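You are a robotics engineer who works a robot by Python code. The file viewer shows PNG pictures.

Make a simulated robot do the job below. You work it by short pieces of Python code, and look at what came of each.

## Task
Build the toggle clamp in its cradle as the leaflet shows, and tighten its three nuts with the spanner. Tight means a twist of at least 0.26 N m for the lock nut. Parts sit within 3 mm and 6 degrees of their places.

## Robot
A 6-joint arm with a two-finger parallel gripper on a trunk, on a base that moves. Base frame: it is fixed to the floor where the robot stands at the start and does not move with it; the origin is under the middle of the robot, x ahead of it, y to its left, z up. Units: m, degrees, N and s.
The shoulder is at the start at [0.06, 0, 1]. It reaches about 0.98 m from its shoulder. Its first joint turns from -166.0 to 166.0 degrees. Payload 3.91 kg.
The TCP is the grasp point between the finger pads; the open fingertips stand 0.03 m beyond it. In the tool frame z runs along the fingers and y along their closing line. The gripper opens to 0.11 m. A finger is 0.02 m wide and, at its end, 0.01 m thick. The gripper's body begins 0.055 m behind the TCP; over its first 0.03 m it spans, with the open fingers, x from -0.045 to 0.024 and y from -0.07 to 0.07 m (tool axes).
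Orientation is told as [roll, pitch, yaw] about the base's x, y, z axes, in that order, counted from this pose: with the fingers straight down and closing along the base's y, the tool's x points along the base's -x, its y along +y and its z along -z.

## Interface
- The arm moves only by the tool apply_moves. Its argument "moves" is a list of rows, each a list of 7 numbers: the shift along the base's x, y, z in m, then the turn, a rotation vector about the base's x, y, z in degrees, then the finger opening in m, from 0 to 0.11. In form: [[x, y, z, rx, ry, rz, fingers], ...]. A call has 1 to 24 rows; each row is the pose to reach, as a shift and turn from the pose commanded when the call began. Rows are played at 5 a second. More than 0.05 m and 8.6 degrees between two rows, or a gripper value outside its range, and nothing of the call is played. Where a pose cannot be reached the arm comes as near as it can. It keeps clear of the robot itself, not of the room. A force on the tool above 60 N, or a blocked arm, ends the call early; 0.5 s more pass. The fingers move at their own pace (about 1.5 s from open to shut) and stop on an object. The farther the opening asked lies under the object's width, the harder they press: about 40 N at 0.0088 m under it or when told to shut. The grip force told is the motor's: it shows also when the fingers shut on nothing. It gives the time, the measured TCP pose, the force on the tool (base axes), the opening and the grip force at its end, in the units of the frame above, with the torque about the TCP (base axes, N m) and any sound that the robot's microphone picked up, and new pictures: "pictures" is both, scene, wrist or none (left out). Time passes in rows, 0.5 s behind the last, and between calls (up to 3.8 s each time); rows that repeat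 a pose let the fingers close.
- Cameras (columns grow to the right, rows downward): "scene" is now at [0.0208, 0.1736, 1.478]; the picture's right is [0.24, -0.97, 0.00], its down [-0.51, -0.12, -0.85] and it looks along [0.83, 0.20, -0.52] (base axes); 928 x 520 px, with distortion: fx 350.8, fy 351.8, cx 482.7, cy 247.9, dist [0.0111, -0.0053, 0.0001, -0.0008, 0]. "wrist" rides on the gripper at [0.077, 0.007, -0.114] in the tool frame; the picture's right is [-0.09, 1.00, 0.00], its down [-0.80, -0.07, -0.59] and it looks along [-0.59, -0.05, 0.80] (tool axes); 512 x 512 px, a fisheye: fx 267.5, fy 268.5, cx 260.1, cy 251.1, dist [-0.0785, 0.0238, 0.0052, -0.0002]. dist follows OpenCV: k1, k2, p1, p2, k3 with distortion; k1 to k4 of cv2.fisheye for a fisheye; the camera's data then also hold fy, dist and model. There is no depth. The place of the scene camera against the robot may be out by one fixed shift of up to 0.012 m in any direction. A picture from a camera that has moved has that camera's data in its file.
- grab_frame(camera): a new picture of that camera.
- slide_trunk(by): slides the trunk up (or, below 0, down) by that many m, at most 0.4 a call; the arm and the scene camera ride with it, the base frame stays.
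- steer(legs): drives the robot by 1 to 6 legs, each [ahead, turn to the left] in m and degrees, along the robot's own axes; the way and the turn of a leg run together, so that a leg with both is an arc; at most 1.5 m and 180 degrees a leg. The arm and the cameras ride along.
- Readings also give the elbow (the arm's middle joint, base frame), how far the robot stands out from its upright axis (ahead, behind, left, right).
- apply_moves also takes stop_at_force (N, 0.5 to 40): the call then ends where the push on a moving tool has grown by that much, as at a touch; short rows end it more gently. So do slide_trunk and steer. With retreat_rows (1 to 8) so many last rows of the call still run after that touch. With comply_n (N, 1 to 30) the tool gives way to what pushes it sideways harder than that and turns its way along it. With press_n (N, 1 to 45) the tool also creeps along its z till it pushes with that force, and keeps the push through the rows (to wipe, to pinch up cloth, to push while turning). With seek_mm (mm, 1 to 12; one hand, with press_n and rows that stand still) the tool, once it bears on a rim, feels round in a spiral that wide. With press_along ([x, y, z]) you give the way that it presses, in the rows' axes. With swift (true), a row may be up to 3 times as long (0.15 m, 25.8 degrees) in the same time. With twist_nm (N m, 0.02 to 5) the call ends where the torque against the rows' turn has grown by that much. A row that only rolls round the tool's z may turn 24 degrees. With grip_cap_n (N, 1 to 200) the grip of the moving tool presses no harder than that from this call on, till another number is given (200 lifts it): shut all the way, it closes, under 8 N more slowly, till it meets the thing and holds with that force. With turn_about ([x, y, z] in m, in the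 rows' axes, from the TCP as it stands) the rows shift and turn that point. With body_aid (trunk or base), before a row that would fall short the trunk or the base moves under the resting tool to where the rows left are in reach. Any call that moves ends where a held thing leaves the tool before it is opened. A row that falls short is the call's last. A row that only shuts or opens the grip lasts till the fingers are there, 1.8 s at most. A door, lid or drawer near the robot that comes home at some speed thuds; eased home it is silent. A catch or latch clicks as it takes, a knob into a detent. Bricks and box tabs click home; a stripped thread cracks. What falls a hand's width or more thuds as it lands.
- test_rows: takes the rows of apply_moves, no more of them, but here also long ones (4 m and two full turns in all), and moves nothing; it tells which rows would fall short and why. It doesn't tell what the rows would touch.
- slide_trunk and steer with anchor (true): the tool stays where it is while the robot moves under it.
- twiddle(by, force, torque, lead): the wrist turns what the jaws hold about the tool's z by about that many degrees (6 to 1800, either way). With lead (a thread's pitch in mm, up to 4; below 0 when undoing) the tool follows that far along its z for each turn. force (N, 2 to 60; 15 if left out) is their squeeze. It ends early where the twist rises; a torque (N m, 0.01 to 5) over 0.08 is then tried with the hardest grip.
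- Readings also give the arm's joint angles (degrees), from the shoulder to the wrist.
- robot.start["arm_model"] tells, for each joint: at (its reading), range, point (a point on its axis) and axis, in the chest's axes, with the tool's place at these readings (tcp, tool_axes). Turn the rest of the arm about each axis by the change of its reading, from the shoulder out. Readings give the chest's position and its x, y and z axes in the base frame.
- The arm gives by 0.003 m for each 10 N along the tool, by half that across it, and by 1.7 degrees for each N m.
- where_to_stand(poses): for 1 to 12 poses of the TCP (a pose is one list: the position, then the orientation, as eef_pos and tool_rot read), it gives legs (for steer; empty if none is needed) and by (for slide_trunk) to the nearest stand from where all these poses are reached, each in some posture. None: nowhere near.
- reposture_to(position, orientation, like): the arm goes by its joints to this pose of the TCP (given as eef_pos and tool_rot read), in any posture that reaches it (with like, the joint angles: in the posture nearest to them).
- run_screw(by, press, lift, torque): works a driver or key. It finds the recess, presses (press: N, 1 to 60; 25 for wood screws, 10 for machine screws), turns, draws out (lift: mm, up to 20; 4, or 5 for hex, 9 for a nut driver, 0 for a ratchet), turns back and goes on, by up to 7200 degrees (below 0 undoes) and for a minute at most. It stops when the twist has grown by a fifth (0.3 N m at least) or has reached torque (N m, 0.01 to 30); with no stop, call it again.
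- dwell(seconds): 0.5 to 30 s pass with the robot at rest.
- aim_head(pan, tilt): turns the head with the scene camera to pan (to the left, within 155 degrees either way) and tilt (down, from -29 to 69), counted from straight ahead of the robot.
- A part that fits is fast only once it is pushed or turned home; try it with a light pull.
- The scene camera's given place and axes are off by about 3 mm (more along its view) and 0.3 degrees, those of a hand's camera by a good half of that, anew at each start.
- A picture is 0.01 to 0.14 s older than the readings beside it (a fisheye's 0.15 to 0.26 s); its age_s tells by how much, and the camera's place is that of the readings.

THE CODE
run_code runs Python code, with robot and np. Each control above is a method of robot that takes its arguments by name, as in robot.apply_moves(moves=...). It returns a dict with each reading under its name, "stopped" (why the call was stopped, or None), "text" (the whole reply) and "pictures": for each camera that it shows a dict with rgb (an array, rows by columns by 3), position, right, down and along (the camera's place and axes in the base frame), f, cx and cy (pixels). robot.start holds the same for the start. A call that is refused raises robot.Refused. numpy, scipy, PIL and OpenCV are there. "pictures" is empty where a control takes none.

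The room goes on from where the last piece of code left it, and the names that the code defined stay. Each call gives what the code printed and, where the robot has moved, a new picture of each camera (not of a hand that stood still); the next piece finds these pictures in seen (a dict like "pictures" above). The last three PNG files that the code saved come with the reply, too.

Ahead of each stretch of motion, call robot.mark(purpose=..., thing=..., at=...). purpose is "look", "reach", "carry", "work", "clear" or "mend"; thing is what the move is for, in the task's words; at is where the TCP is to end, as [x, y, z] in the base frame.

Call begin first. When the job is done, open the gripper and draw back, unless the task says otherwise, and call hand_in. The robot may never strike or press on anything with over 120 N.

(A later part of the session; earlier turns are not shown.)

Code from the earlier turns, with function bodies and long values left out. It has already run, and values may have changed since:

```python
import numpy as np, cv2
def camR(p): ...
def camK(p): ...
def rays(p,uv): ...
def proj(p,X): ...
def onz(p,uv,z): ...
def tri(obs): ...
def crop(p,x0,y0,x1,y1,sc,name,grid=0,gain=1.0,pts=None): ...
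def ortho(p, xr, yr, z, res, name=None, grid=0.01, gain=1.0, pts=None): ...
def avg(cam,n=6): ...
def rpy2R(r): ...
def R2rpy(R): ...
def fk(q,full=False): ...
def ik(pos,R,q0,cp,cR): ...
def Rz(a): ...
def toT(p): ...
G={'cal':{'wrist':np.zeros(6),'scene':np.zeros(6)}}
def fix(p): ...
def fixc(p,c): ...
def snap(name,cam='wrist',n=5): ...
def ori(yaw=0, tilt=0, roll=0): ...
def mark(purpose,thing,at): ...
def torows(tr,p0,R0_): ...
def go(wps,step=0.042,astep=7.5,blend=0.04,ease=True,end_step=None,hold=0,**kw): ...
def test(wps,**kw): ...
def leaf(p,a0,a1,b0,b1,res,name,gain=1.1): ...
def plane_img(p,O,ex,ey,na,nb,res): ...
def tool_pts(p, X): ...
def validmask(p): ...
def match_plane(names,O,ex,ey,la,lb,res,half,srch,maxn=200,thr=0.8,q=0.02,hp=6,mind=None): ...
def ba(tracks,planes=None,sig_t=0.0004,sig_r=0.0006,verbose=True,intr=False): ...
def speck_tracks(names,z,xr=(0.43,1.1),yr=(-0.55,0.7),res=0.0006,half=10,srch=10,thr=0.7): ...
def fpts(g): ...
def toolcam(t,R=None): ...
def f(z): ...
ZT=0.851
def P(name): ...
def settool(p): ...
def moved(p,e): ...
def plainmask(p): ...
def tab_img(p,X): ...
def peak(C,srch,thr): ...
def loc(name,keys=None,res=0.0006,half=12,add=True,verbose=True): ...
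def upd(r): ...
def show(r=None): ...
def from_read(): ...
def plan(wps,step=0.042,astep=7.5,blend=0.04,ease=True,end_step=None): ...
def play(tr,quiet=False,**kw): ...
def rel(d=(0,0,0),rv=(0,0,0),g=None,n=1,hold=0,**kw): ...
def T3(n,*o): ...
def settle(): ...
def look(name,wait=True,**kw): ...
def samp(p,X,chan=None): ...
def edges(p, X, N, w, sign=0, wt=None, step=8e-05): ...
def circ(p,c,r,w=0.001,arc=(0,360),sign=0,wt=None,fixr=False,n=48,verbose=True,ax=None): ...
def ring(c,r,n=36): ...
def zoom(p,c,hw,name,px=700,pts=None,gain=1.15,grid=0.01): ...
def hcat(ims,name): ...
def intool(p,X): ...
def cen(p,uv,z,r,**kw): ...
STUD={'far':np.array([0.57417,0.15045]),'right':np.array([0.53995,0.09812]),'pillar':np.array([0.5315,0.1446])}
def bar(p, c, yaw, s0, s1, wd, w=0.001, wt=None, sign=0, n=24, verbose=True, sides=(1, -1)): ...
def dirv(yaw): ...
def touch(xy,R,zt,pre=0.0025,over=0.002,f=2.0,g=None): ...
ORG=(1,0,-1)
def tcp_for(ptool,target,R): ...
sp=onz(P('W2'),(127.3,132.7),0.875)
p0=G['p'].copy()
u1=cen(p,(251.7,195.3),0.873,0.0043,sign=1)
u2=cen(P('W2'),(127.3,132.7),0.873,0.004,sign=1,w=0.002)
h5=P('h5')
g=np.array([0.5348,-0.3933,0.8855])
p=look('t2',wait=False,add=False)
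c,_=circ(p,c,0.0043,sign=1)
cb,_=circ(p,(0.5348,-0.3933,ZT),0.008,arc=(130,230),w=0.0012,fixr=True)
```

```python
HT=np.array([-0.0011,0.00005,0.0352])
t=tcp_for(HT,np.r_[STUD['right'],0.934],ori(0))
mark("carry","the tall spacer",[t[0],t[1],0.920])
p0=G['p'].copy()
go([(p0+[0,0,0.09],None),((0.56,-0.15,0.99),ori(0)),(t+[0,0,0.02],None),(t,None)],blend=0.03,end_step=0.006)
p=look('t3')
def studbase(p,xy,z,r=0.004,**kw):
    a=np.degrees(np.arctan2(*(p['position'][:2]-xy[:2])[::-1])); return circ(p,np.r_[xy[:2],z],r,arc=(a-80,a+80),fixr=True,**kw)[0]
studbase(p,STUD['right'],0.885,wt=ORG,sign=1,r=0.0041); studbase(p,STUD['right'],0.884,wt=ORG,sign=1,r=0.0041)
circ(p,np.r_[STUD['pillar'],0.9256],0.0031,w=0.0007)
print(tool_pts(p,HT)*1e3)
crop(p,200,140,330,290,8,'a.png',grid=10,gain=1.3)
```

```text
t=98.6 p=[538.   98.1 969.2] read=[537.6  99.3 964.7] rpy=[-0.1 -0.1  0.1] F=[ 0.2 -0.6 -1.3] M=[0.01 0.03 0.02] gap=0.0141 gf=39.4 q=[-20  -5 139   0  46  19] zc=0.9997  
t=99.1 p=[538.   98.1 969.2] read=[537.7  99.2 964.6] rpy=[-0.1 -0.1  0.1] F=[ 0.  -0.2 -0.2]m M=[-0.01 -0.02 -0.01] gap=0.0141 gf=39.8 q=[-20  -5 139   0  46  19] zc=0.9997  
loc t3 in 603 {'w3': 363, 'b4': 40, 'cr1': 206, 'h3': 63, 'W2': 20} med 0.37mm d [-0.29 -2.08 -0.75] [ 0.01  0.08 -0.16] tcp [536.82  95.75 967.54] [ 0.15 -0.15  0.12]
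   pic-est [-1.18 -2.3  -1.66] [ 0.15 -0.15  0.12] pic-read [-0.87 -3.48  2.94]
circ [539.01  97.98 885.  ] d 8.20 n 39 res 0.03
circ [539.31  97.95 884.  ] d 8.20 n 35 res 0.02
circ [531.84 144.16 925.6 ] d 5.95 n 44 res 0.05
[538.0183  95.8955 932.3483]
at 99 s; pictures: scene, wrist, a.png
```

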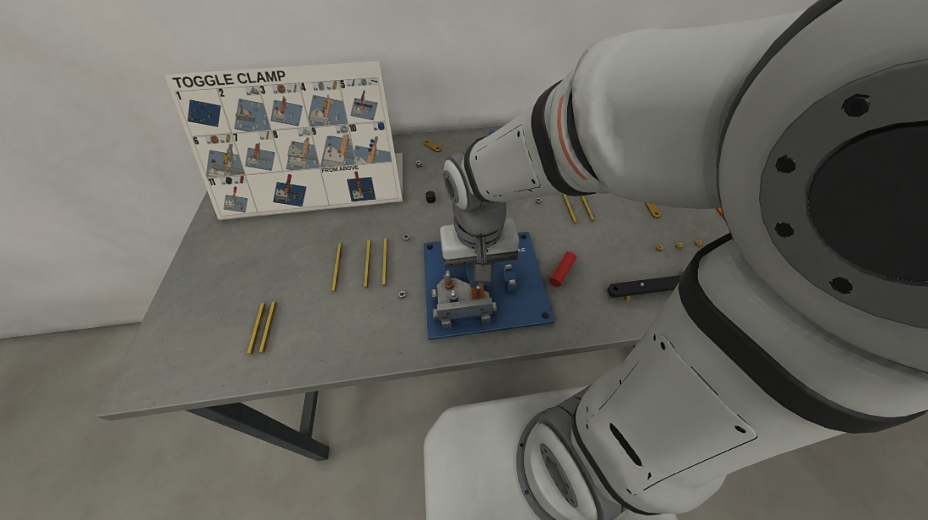

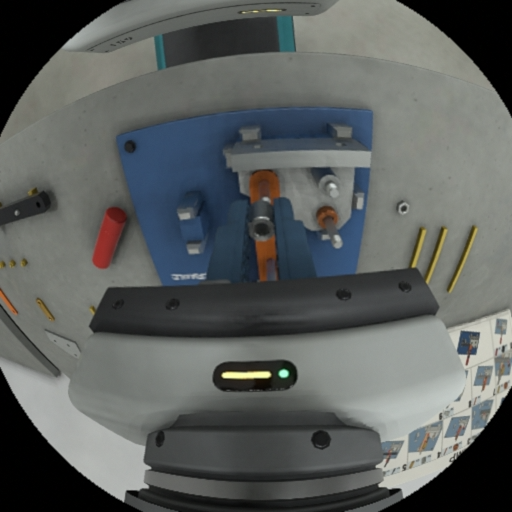

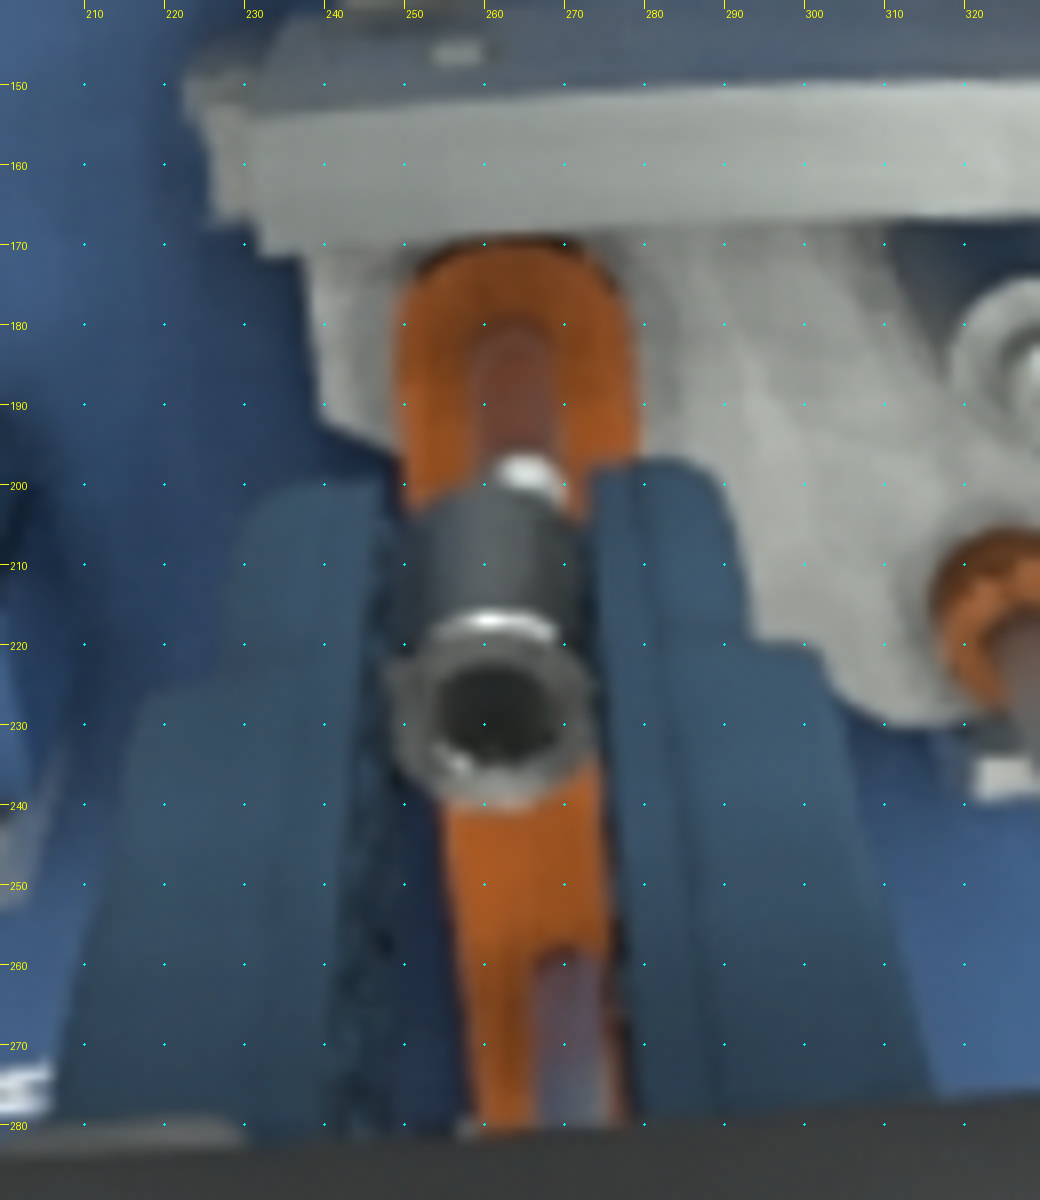

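```python
def aim(HT,xy,z,R=None,dz=0.004):
    R=G['R'] if R is None else R
    t=tcp_for(HT,np.r_[xy[:2],z],R); z0=G['p'][2]
    return go([([t[0],t[1],max(t[2]+dz,min(z0,t[2]+dz))],R),(t,None)],step=0.004,ease=False,blend=0.001)
def down(HT,xy,z,f=7,step=0.004,dead=0.00012):
    e=np.array(xy[:2])-tool_pts({'tR':G['R'],'tp':G['p']},HT)[:2]; print('trim',np.round(e*1e3,2)); e[np.abs(e)<dead]=0
    t=G['p']+np.r_[e,-0.001]; zt=z-(G['R']@HT)[2]
    return go([(t,None),([t[0],t[1],zt],None)],step=step,blend=0.0003,ease=False,stop_at_force=f)
def where(HT): return tool_pts({'tR':G['R'],'tp':G['p']},HT)
aim(HT,(0.5392,0.0981),0.9235)
p=look('t4',add=False)
studbase(p,STUD['right'],0.8845,wt=ORG,sign=1,r=0.0041); circ(p,np.r_[STUD['pillar'],0.9256],0.0031,w=0.0007)
print(where(HT)*1e3)
```

```text
t=99.8 p=[538.   98.  958.7] read=[539.5 101.4 958.3] rpy=[-0.1 -0.2  0.1] F=[0.1 0.4 6.8] M=[ 0.02  0.02 -0.02] gap=0.0141 gf=40.0 q=[-20  -4 139   0  44  20] zc=0.9999  
t=100.3 p=[538.   98.  958.7] read=[539.5 101.4 958.3] rpy=[-0.  -0.2  0.1] F=[0.1 1.1 5.9]m M=[-0.01  0.03  0.  ] gap=0.0141 gf=40.0 q=[-20  -4 139   0  44  20] zc=0.9998  
loc t4 in 770 {'t3': 444, 'w3': 209, 'cr1': 191, 'h3': 14, 'b4': 5} med 0.35mm d [-0.49  0.36 -0.5 ] [-0.06  0.01 -0.1 ] tcp [538.81  99.04 960.75] [ 0.21 -0.2   0.14]
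   pic-est [0.8  1.09 2.05] [ 0.06 -0.04  0.01] pic-read [-0.7  -2.35  2.45]
circ [539.34  98.13 884.5 ] d 8.20 n 48 res 0.05
circ [531.51 144.01 925.6 ] d 5.61 n 44 res 0.07
[540.0293  99.2245 925.5519]
at 100 s; pictures: scene, wrist
```

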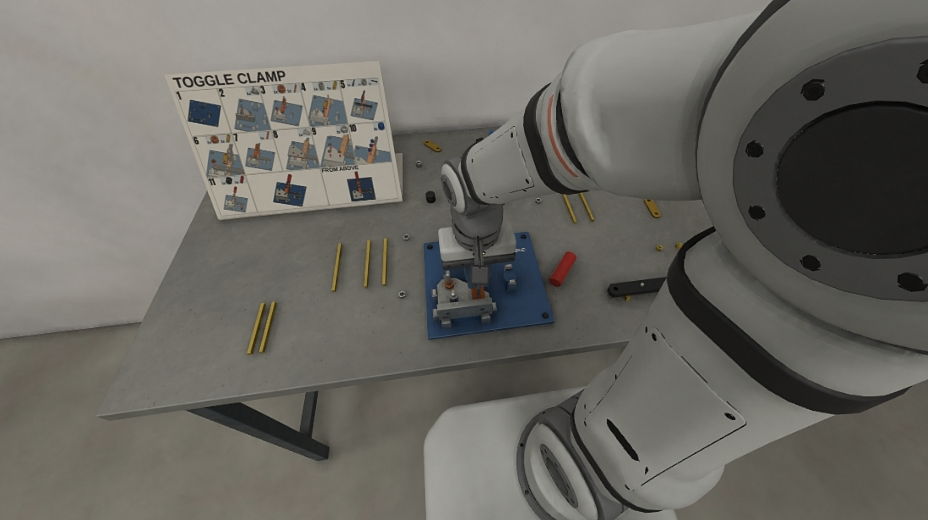

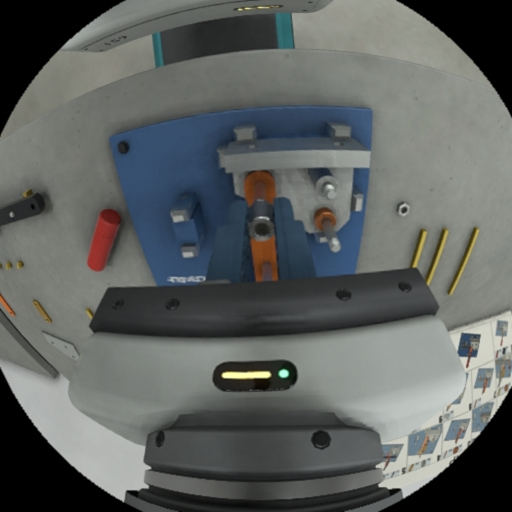

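```python
mark("mend","the tall spacer",[0.538,0.098,0.920])
G['p']=G['p']-[0,0,0.002]   # commanded height lies 2 mm under the touch
go([(G['p']+[0,0,0.0028],None),(G['p']+[-0.0008,-0.0011,0.0028],None)],step=0.003,ease=False,blend=0.0003)
p=look('t5',add=False)
studbase(p,STUD['right'],0.8845,wt=ORG,sign=1,r=0.0041); circ(p,np.r_[STUD['pillar'],0.9256],0.0031,w=0.0007)
print(where(HT)*1e3)
hcat([crop(P(n),235,185,290,250,10,None,grid=10,gain=1.4) for n in('t3','t5')],'a.png')
```

```text
t=101.1 p=[538.   97.9 961.5] read=[540.  100.2 959.8] rpy=[-0.  -0.2  0.1] F=[ 1.  -0.2  0.9] M=[-0.01 -0.02 -0.01] gap=0.0141 gf=40.4 q=[-20  -4 139   0  44  20] zc=0.9997  
t=101.6 p=[538.   97.9 961.5] read=[540.1 100.3 959.7] rpy=[-0.1 -0.1  0.1] F=[-0.3 -0.2 -0.5]m M=[ 0.01 -0.03  0.01] gap=0.0141 gf=39.5 q=[-20  -4 139   0  44  20] zc=0.9997  
loc t5 in 778 {'t3': 438, 'w3': 216, 'cr1': 198, 'b4': 3, 'h3': 20} med 0.35mm d [-0.63 -1.7  -0.02] [ 0.08 -0.06 -0.13] tcp [537.35  97.8  962.4 ] [ 0.16 -0.17  0.13]
   pic-est [-0.66 -0.14  0.86] [-0.05  0.02 -0.01] pic-read [-2.76 -2.47  2.7 ]
circ [539.47  98.2  884.5 ] d 8.20 n 47 res 0.06
circ [531.65 144.04 925.6 ] d 5.78 n 44 res 0.04
[538.5562  97.9538 927.2065]
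at 102 s; pictures: scene, wrist, a.png
```

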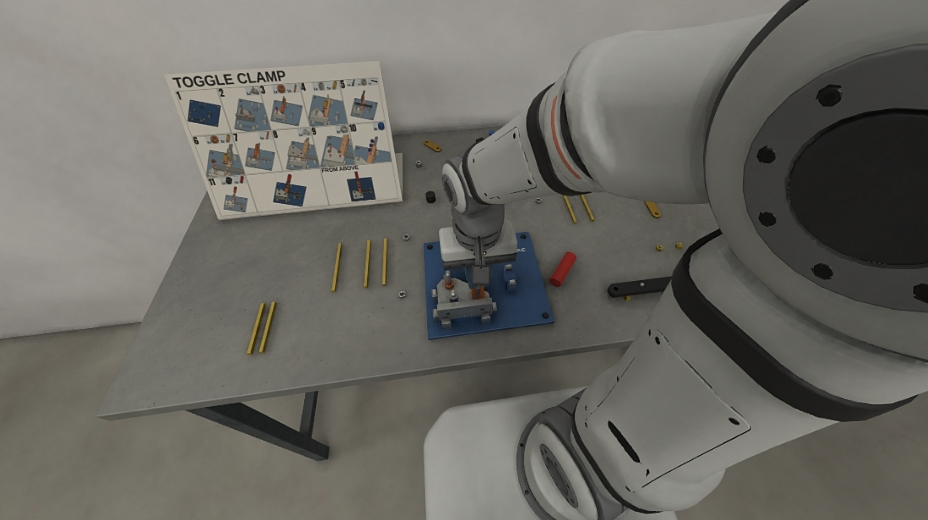

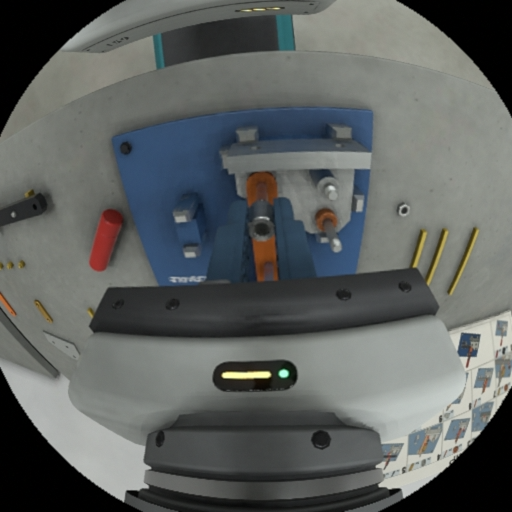

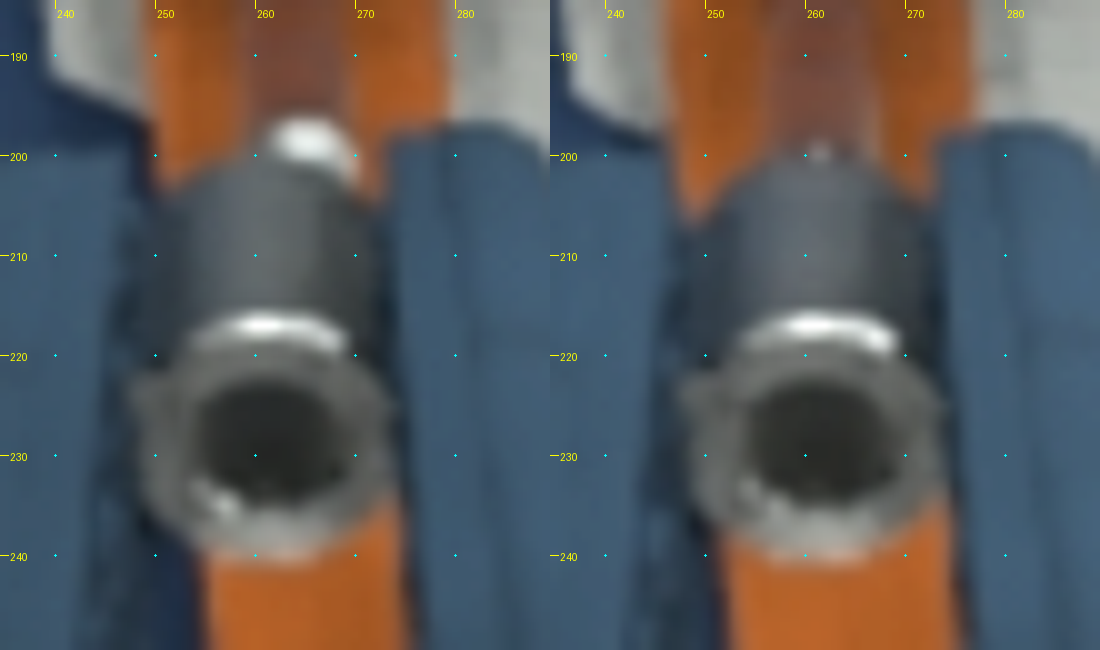

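```python
mark("carry","the tall spacer",[0.538,0.098,0.920])
rel(d=(0.0004,0.0001,-0.0045),n=2,stop_at_force=5)
p=look('t6',add=False)
studbase(p,STUD['right'],0.8845,wt=ORG,sign=1,r=0.0041); circ(p,np.r_[STUD['pillar'],0.9256],0.0031,w=0.0007)
print(where(HT)*1e3)
if np.linalg.norm(where(HT)[:2]-[0.5392,0.0981])<0.0008:
    down(HT,(0.5392,0.0981),0.882); p=look('t7',add=False); print(where(HT)*1e3)
```

```text
t=102.7 p=[537.5  94.9 960.4] read=[540.3  97.4 957.7] rpy=[-0.1 -0.1  0.1] F=[-0.2 -0.7  0.1] M=[-0.03 -0.02  0.02] gap=0.0141 gf=40.2 q=[-20  -4 140   0  44  19] zc=0.9997 STOP:stopped in row 2: the force on the tool changed by as much as was asked; the commanded pose now lies on the row's line, as far along as the tool got ["stopped in row 2: the force on the tool changed by as much as was asked; the commanded pose now lies on the row's line, as far along as the tool got"]
t=103.2 p=[537.5  94.9 960.4] read=[540.3  97.4 957.7] rpy=[-0.1 -0.1  0.1] F=[ 0.2 -0.2  0.9]m M=[ 0.   -0.02  0.  ] gap=0.0141 gf=39.5 q=[-20  -4 140   0  44  19] zc=0.9997  
loc t6 in 776 {'t3': 435, 'w3': 217, 'cr1': 199, 'h3': 23, 'b4': 5} med 0.37mm d [ 0.9  -0.84 -0.36] [ 0.12  0.1  -0.14] tcp [538.18  96.66 960.71] [ 0.15 -0.14  0.14]
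   pic-est [0.67 1.73 0.31] [-0.01  0.04  0.01] pic-read [-2.08 -0.74  3.01]
circ [539.44  98.16 884.5 ] d 8.20 n 48 res 0.02
circ [531.67 144.11 925.6 ] d 5.79 n 45 res 0.03
[539.3653  96.8009 925.5179]
at 103 s; pictures: scene, wrist
```

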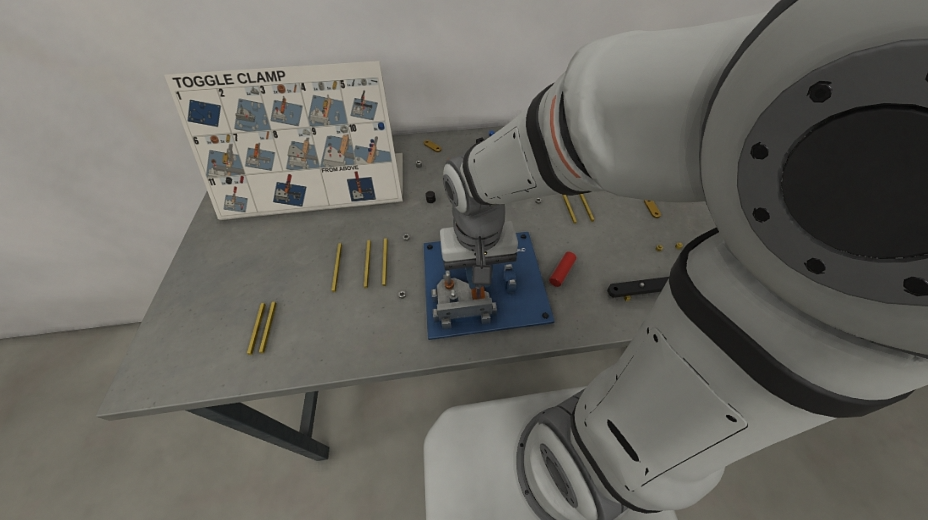

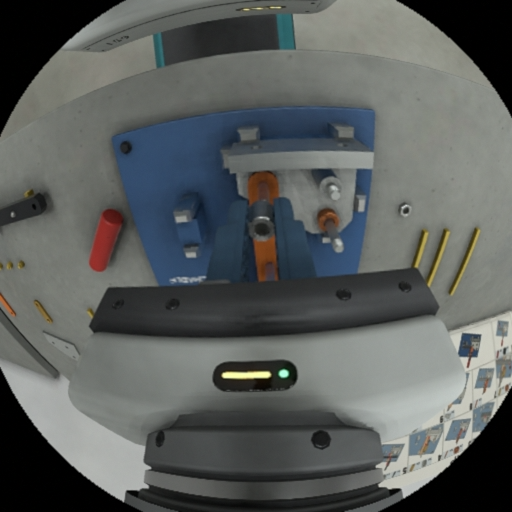

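```python
LOG=[]
_upd=upd
def upd(r):
    _upd(r)
    if 'eef_pos' in r: LOG.append((r['t'],G['mp'].copy(),G['q'].copy(),G['F'].copy(),r['robot x, y, heading']))
    return r
mark("mend","the tall spacer",[0.538,0.098,0.920])
print(G['q'])
rel(d=(-0.0001,0.0010,-0.001),n=3,hold=1); print(G['q'])
p=look('t7',add=False); print(G['q'])
print(where(HT)*1e3)
```

```text
[-19.6  -3.8   0.  139.5   0.   44.2  19.3]
t=104.1 p=[538.1  97.7 959.7] read=[540.1  99.8 956.9] rpy=[-0.1 -0.2  0.1] F=[ 0.3  0.3 -0.2] M=[-0.01 -0.05 -0.03] gap=0.0141 gf=40.3 q=[-20  -4 140   0  44  20] zc=0.9997  
[-19.9  -3.7   0.  139.7   0.   43.9  19.6]
t=104.6 p=[538.1  97.7 959.7] read=[540.1  99.8 956.9] rpy=[-0.1 -0.2  0.1] F=[ 0.5  0.  -0.1]m M=[ 0.    0.   -0.01] gap=0.0141 gf=40.1 q=[-20  -4 140   0  44  20] zc=0.9997  
loc t7 in 750 {'t3': 438, 'w3': 206, 'cr1': 206, 'h3': 17, 'b4': 4} med 0.38mm d [ 0.05 -0.71  0.41] [-0.02  0.02 -0.14] tcp [537.55  97.96 959.22] [ 0.14 -0.16  0.13]
   pic-est [-0.53  0.31 -0.49] [-0.01 -0.03 -0.01] pic-read [-2.5  -1.8   2.32]
[-19.9  -3.7   0.  139.7   0.   43.9  19.6]
[538.7498  98.1032 924.0246]
at 105 s; pictures: scene, wrist
```

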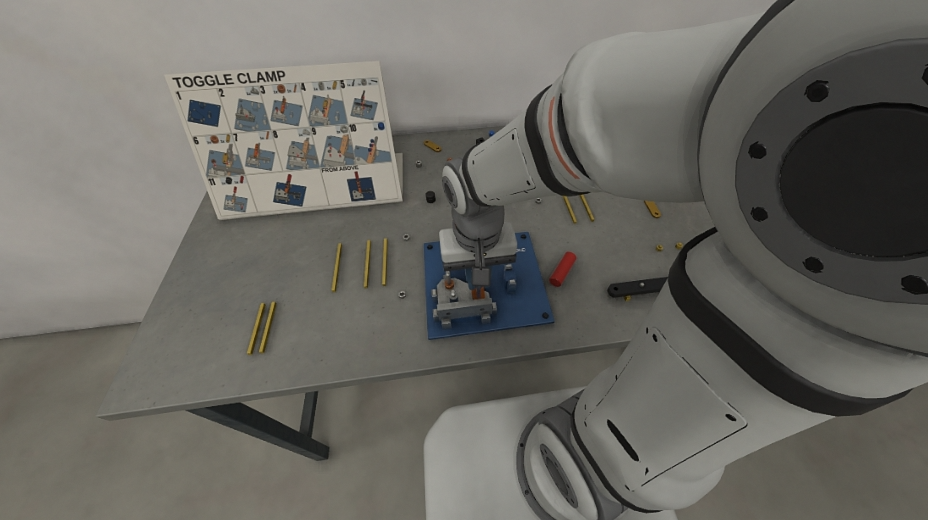

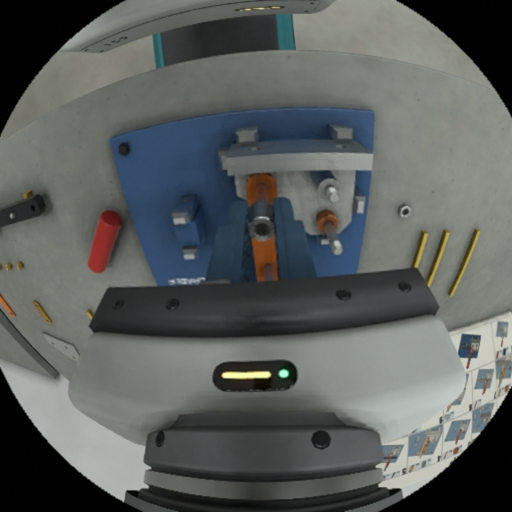

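```python
mark("carry","the tall spacer",[0.538,0.098,0.920])
down(HT,(0.5392,0.0981),0.882); p=look('t8',add=False); print(where(HT)*1e3, G['q'])
```

```text
trim [ 0.45 -0.  ]
t=105.9 p=[537.5  98.  951.3] read=[540.1  99.8 949. ] rpy=[-0.1 -0.1  0.1] F=[-0.2 -0.6  1.3] M=[-0.03 -0.05 -0.01] gap=0.0141 gf=40.2 q=[-20  -3 140   0  43  20] zc=0.9997 STOP:stopped in row 4: the force on the tool changed by as much as was asked; the commanded pose now lies on the row's line, as far along as the tool got ["stopped in row 4: the force on the tool changed by as much as was asked; the commanded pose now lies on the row's line, as far along as the tool got"]
t=106.4 p=[537.5  98.  951.3] read=[540.1  99.8 949. ] rpy=[-0.1 -0.1  0.1] F=[ 0.  -0.3  0.4]m M=[-0.03 -0.01 -0.01] gap=0.0141 gf=39.4 q=[-20  -3 140   0  43  20] zc=0.9997  
loc t8 in 758 {'t3': 401, 'cr1': 200, 'w3': 216, 'b4': 5, 'h3': 27} med 0.39mm d [-0.55 -1.47 -1.55] [ 0.03  0.14 -0.07] tcp [538.47  98.49 952.54] [ 0.14 -0.15  0.13]
   pic-est [0.92 0.53 1.22] [-0.   -0.08 -0.01] pic-read [-1.59 -1.27  3.54]
[539.6584  98.6333 917.3432] [-20.   -2.7   0.  140.    0.   42.6  19.7]
at 106 s; pictures: scene, wrist
```

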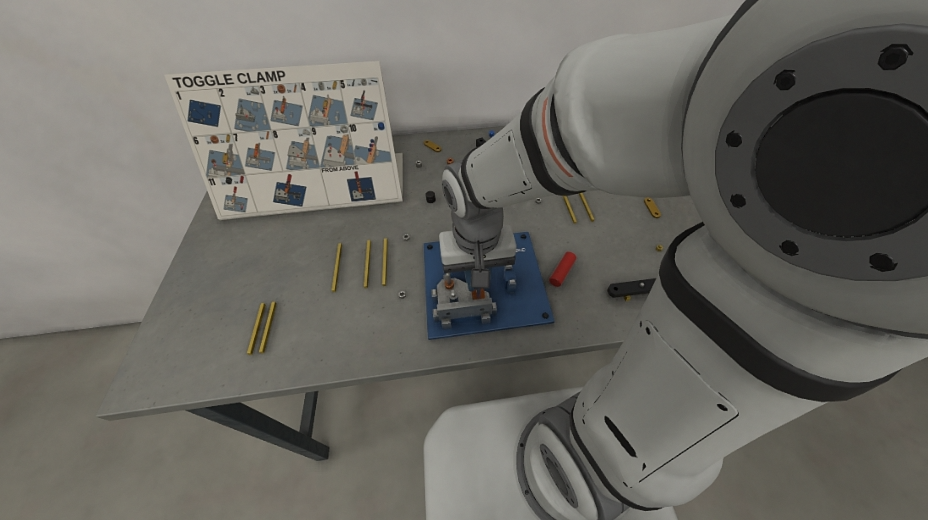

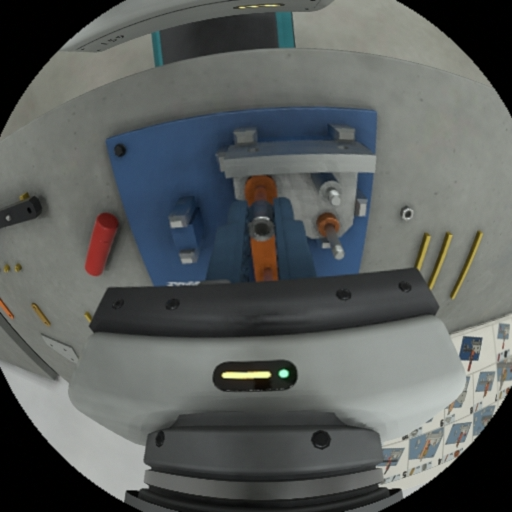

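```python
def slide_in(HT,xy,pre=0.0012,k=1.0,n=3):
    e=(np.array(xy[:2])-where(HT)[:2])*k; print('slide',np.round(e*1e3,2)); p0=G['p'].copy()
    tr=[(p0+np.r_[e*i/n,-pre],G['R'],G['g']) for i in range(0,n+1)]; return play(tr+[tr[-1]])
slide_in(HT,(0.5392,0.0981))
if (G['Fm'] if G['Fm'] is not None else G['F'])[2]<1.8:
    go([([G['p'][0],G['p'][1],0.882+0.0352],None)],step=0.004,ease=False,stop_at_force=7)
p=look('t9',add=False); print(where(HT)*1e3, G['q'])
```

```text
slide [-0.46 -0.53]
t=107.5 p=[538.   98.  951.3] read=[539.3  98.5 950.5] rpy=[-0.  -0.2  0.1] F=[-0.2  1.8  3.7] M=[ 0.08  0.04 -0.04] gap=0.0141 gf=40.4 q=[-20  -3 140   0  42  19] zc=0.9998  
t=108.0 p=[538.   98.  951.3] read=[539.3  98.5 950.5] rpy=[-0.  -0.2  0.1] F=[0.  1.4 3.2]m M=[0.06 0.01 0.04] gap=0.0141 gf=40.3 q=[-20  -3 140   0  42  19] zc=0.9998  
loc t9 in 736 {'t3': 419, 'w3': 217, 'cr1': 192, 'b4': 6, 'h3': 19} med 0.37mm d [-0.32 -0.97 -0.92] [ 0.02 -0.03 -0.14] tcp [538.44  97.82 952.6 ] [ 0.23 -0.18  0.13]
   pic-est [ 0.43 -0.14  1.26] [ 0.09 -0.03  0.01] pic-read [-0.82 -0.73  2.1 ]
[539.6452  98.0124 917.4036] [-19.8  -2.8   0.  140.1   0.1  42.5  19.4]
at 108 s; pictures: scene, wrist
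```

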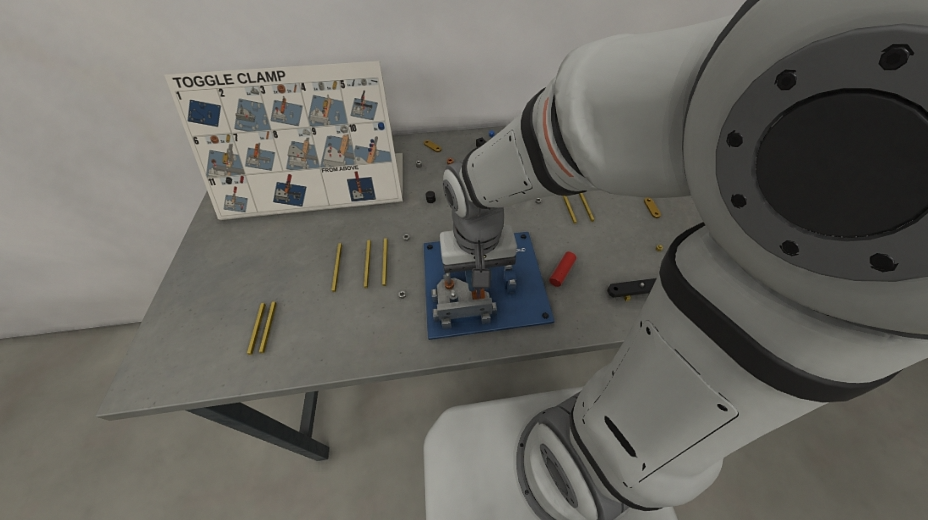

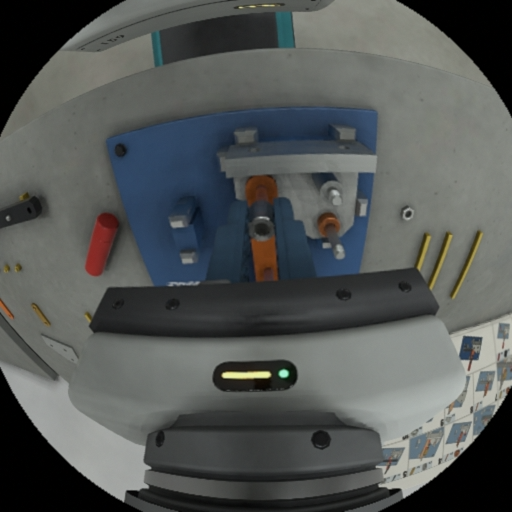

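```python
r=rel(hold=2,press_n=6,seek_mm=1.0)
p=look('t10',add=False); print(where(HT)*1e3, G['q'])
```

```text
t=113.9 p=[538.3  99.2 918.6] read=[539.2  99.9 916.5] rpy=[-0.4 -0.1  0.1] F=[-0.   0.3  1.6]m M=[ 0.   -0.02  0.  ] gap=0.0141 gf=40.0 q=[-20   2 142  -1  36  20] zc=0.9996 STOP:stopped in row 3: it sank and bears again, or is held from two sides; the commanded pose is now the measured one ['the tool went since the first touch: [-0.0003, 0.0001, -0.0327]', 'stopped in row 3: it sank and bears again, or is held from two sides; the commanded pose is now the measured one']
t=114.5 p=[538.3  99.2 918.6] read=[539.2  99.9 916.5] rpy=[-0.4 -0.1  0.1] F=[0.1 0.1 0.8]m M=[ 0.01 -0.   -0.01] gap=0.0141 gf=40.1 q=[-20   2 142  -1  36  20] zc=0.9997  
loc t10 in 672 {'t3': 394, 'w3': 172, 'cr1': 209, 'h3': 21, 'b4': 5} med 0.40mm d [-0.2  -0.61 -1.92] [ 0.07  0.02 -0.08] tcp [538.12  98.13 919.97] [-0.37 -0.09  0.12]
   pic-est [-0.22 -1.07  1.37] [-0.2  -0.02 -0.01] pic-read [-1.04 -1.8   3.47]
[539.2781  97.9603 884.7718] [-20.2   1.6   0.  142.2  -0.8  36.3  20.5]
at 114 s; pictures: scene, wrist
```

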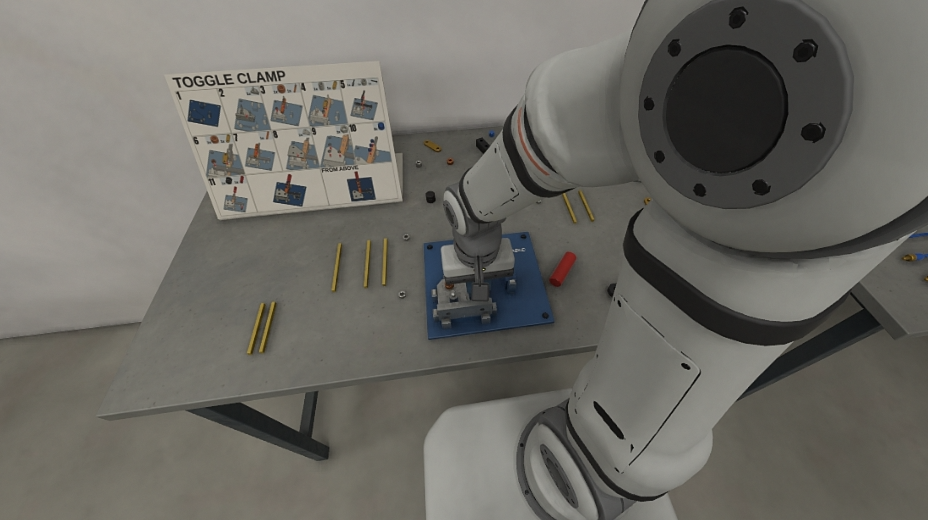

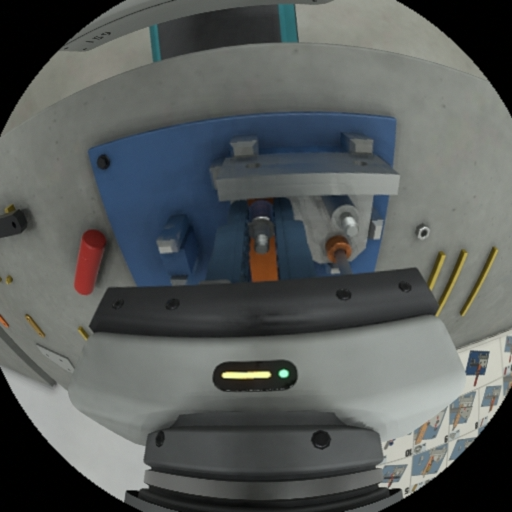

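```python
YEL=(0.5,0.5,-1)
h2=P('h1')
a,_=circ(h2,onz(h2,(117,209),0.856),0.0042,sign=1,w=0.0015); b,_=circ(h2,onz(h2,(141,252),0.856),0.0042,sign=1,w=0.0015)
print(np.linalg.norm(a-b),np.degrees(np.arctan2(*(b-a)[1::-1])))
g=(a+b)/2; yaw=np.degrees(np.arctan2(*(b-a)[1::-1]))
mark("clear","the tall spacer",G['p']+[0,0,0.06])
rel(g=0.026)
p0=G['p'].copy()
mark("reach","the first link",[g[0],g[1],0.883])
go([(p0+[0,0,0.065],None),((0.66,-0.2,0.98),ori(yaw),0.034),((g[0],g[1],0.955),None),((g[0],g[1],0.905),None)],blend=0.03,end_step=0.006)
p=look('l1')
a,_=circ(p,a,0.0042,sign=1,w=0.0015); b,_=circ(p,b,0.0042,sign=1,w=0.0015)
print(np.linalg.norm(a-b),np.degrees(np.arctan2(*(b-a)[1::-1])))
c,yaw,wd=bar(p,(a+b)/2,yaw,-0.02,0.02,0.02,wt=YEL,sign=-1,w=0.002)
zoom(p,(a+b)/2,0.04,'a.png',px=900)
```

```text
circ [ 712.43 -344.08  856.  ] d 7.65 n 48 res 0.09
circ [ 756.31 -345.11  856.  ] d 7.56 n 48 res 0.10
0.04389992050369246 -1.3458939415548963
t=115.2 p=[538.1  98.1 920. ] read=[539.2  99.9 916.3] rpy=[-0.4  0.   0.1] F=[-0.   0.1  0.2]m M=[-0.01 -0.03 -0.02] gap=0.0258 gf=0.1 q=[-20   2 142  -1  36  20] zc=0.9997  
t=119.5 p=[ 734.4 -344.6  905. ] read=[ 735.3 -341.7  900.3] rpy=[ 0.1  0.1 -1.2] F=[-0.2 -0.4  0.3] M=[ 0.   -0.05  0.01] gap=0.0338 gf=0.0 q=[ 36  37  90   0  53 -34] zc=0.9998  
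t=120.0 p=[ 734.4 -344.6  905. ] read=[ 735.2 -341.7  900.4] rpy=[ 0.1  0.1 -1.3] F=[ 0.3 -0.2  0.1]m M=[ 0.01 -0.01  0.01] gap=0.0338 gf=0.1 q=[ 36  37  90   0  53 -34] zc=0.9997  
loc l1 in 362 {'h1': 232, 'W2': 80, 'w1': 66, 'w2': 61, 't1': 3} med 0.40mm d [-2.13  1.27 -0.07] [-0.14  0.16 -0.11] tcp [ 733.67 -341.86  904.18] [ 0.02  0.12 -1.19]
   pic-est [-0.7   2.74 -0.82] [0.02 0.12 0.16] pic-read [-1.57 -0.16  3.78]
circ [ 712.64 -344.12  856.  ] d 8.25 n 48 res 0.05
circ [ 756.38 -345.21  856.  ] d 7.88 n 48 res 0.07
0.04374715617976974 -1.435626365629152
bar [ 734.51 -344.67  856.  ] yaw -1.50 w 19.87 n 48 res 0.03
at 120 s; pictures: scene, wrist, a.png
```

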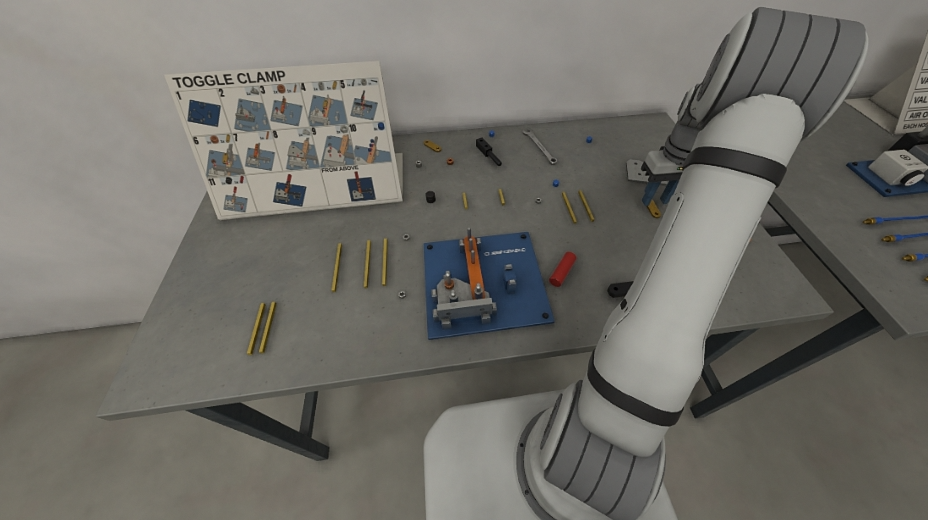

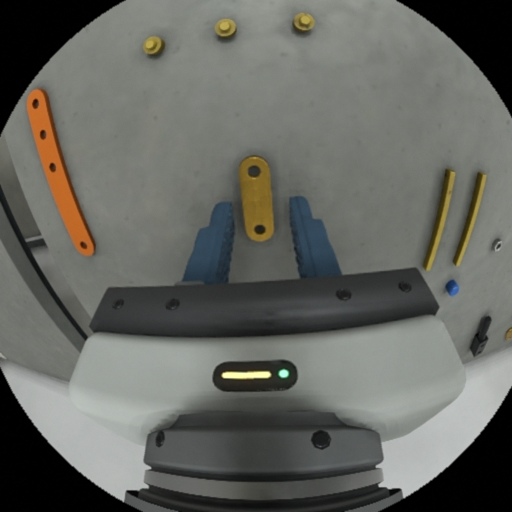

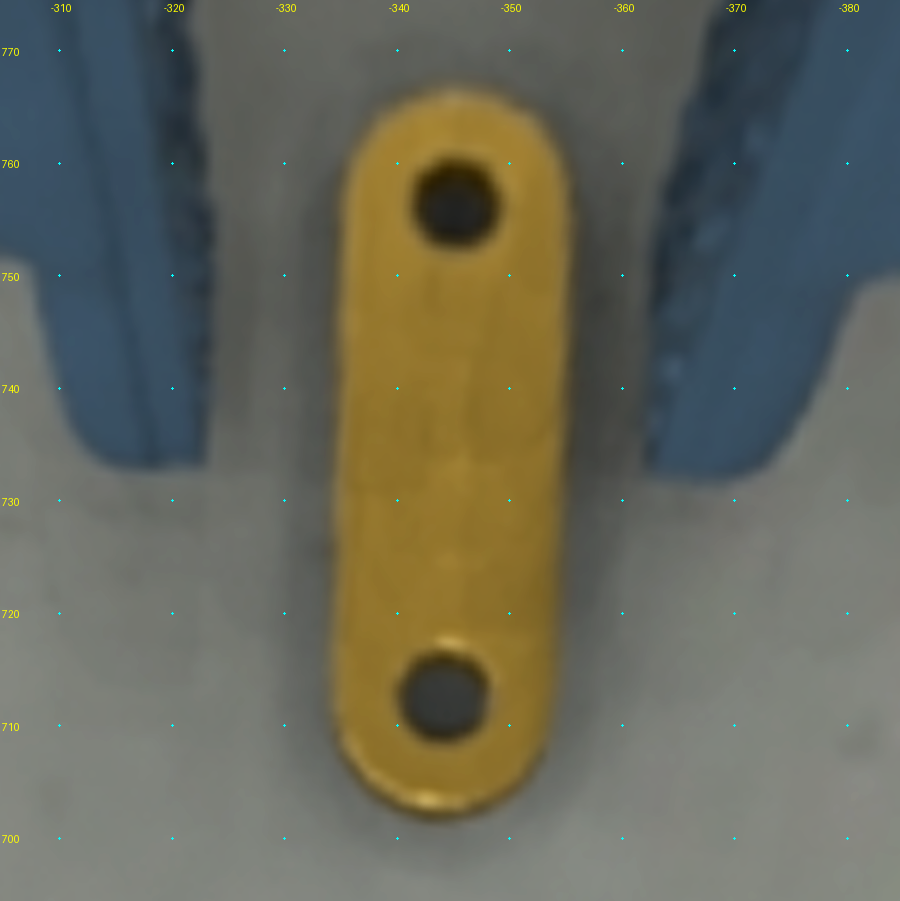

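```python
def descend(g,R,k=0.7,gap=None):
    g=np.array(g,float); t=g.copy(); t[:2]=G['p'][:2]+(g[:2]-G['p'][:2])*k if np.linalg.norm(g[:2]-G['p'][:2])<0.006 else g[:2]
    h=G['p'][2]-g[2]
    return go([(t+[0,0,0.45*h],R,gap),(t,None)],step=0.015,blend=0.005,end_step=0.003)
descend([c[0],c[1],0.8831],ori(yaw))
rel(g=0.0,hold=2)
p=look('l2',wait=False,add=False)
a,_=circ(p,a,0.0041,sign=1,w=0.0015); b,_=circ(p,b,0.0041,sign=1,w=0.0015)
LA,LB=intool(p,a),intool(p,b); print(LA*1e3,LB*1e3)
print('pin', [studbase(P(n),np.array([0.617,0.0978]),0.885,wt=ORG,sign=1,w=0.0015) for n in ('t3','t4')])
```

```text
t=121.2 p=[ 734.3 -343.8  883.1] read=[ 737.2 -345.8  881.5] rpy=[ 0.1 -0.3 -1.9] F=[ 0.3 -0.4  1.4] M=[-0.03 -0.01  0.  ] gap=0.0338 gf=0.0 q=[ 36  38  91   0  50 -34] zc=0.9997  
t=122.3 p=[ 734.3 -343.8  883.1] read=[ 737.4 -345.7  881.2] rpy=[ 0.  -0.3 -1.9] F=[-0.3  0.1 -0. ]m M=[ 0.01 -0.01  0.02] gap=0.0187 gf=39.5 q=[ 36  38  91   0  50 -34] zc=0.9997  
loc l2 in 525 {'l1': 373, 'h1': 167, 'w1': 59, 'W2': 12, 'w2': 15} med 0.29mm d [-1.46  1.3  -0.56] [-0.18  0.08 -0.18] tcp [ 734.51 -344.55  883.35] [-0.01 -0.38 -1.68]
   pic-est [ 0.26 -0.72  0.25] [-0.02 -0.38 -0.19] pic-read [-2.93  1.18  2.15]
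circ [ 712.63 -343.81  856.  ] d 8.20 n 48 res 0.04
circ [ 756.43 -345.    856.  ] d 7.85 n 48 res 0.07
[22.0759  0.0974 27.2064] [-21.7423   0.2002  27.5008]
circ [617.29  98.29 885.  ] d 8.00 n 47 res 0.03
circ [617.2  98.1 885. ] d 8.00 n 48 res 0.01
pin [array([0.6173, 0.0983, 0.885 ]), array([0.6172, 0.0981, 0.885 ])]
at 122 s; pictures: scene, wrist
```

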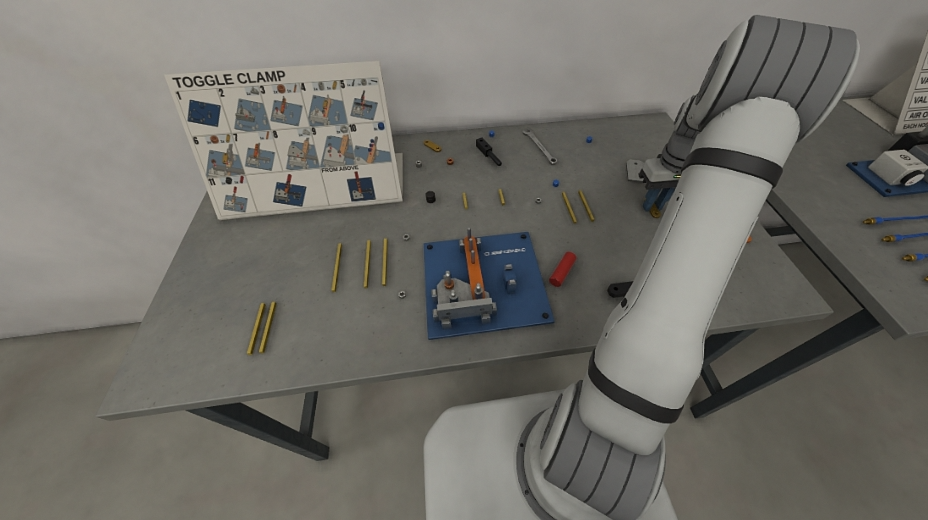

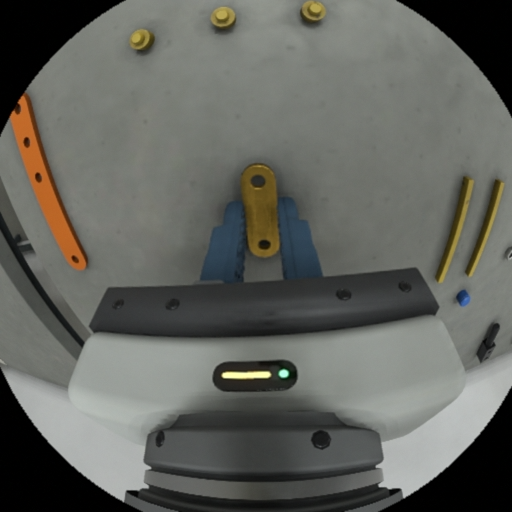

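```python
PIN1=np.array([0.6172,0.09815]); HT=np.array([-0.0221,0.0002,0.0325])
R=Rz(1.45)@G['R']; t=tcp_for(HT,np.r_[PIN1,0.9285],R)
mark("carry","the first link",[t[0],t[1],0.9175])
p0=G['p'].copy()
go([(p0+[0,0,0.085],None),(t+[0,-0.03,0.02],R),(t+[0,0,0.012],None),(t,None)],blend=0.03,end_step=0.004)
p=look('l3')
studbase(p,PIN1,0.885,wt=ORG,sign=1); circ(p,np.r_[STUD['right'],0.9256],0.0031,w=0.0007)
print(where(HT)*1e3)
crop(p,200,120,330,290,7,'a.png',grid=10,gain=1.3,pts=proj(p,ring(np.r_[PIN1,0.921],0.003,16)))
```

```text
t=126.6 p=[594.9  98.  960.9] read=[598.   98.  958.7] rpy=[-0.2 -0.2 -0.4] F=[ 0.4 -0.8 -0.1] M=[ 0.02 -0.02 -0.02] gap=0.0187 gf=39.7 q=[-16   3 131   0  45  17] zc=0.9997  
t=127.1 p=[594.9  98.  960.9] read=[598.2  98.2 958.2] rpy=[-0.2 -0.2 -0.4] F=[ 0.  -0.2 -0.5]m M=[0.   0.01 0.03] gap=0.0187 gf=40.6 q=[-17   3 131   0  45  17] zc=0.9997  
loc l3 in 744 {'cr1': 253, 'h3': 364, 'w3': 135, 't3': 82, 'b4': 10} med 0.36mm d [-0.33 -1.73 -2.16] [ 0.04 -0.   -0.16] tcp [595.3   95.94 960.68] [-0.1  -0.31 -0.33]
   pic-est [ 0.42 -2.1  -0.17] [-0.09  0.07 -0.09] pic-read [-2.89 -2.26  2.48]
circ [616.41  98.82 885.  ] d 8.00 n 38 res 0.14
circ [539.21  98.07 925.6 ] d 6.03 n 44 res 0.05
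[617.573   95.9611 928.3025]
at 127 s; pictures: scene, wrist, a.png
```

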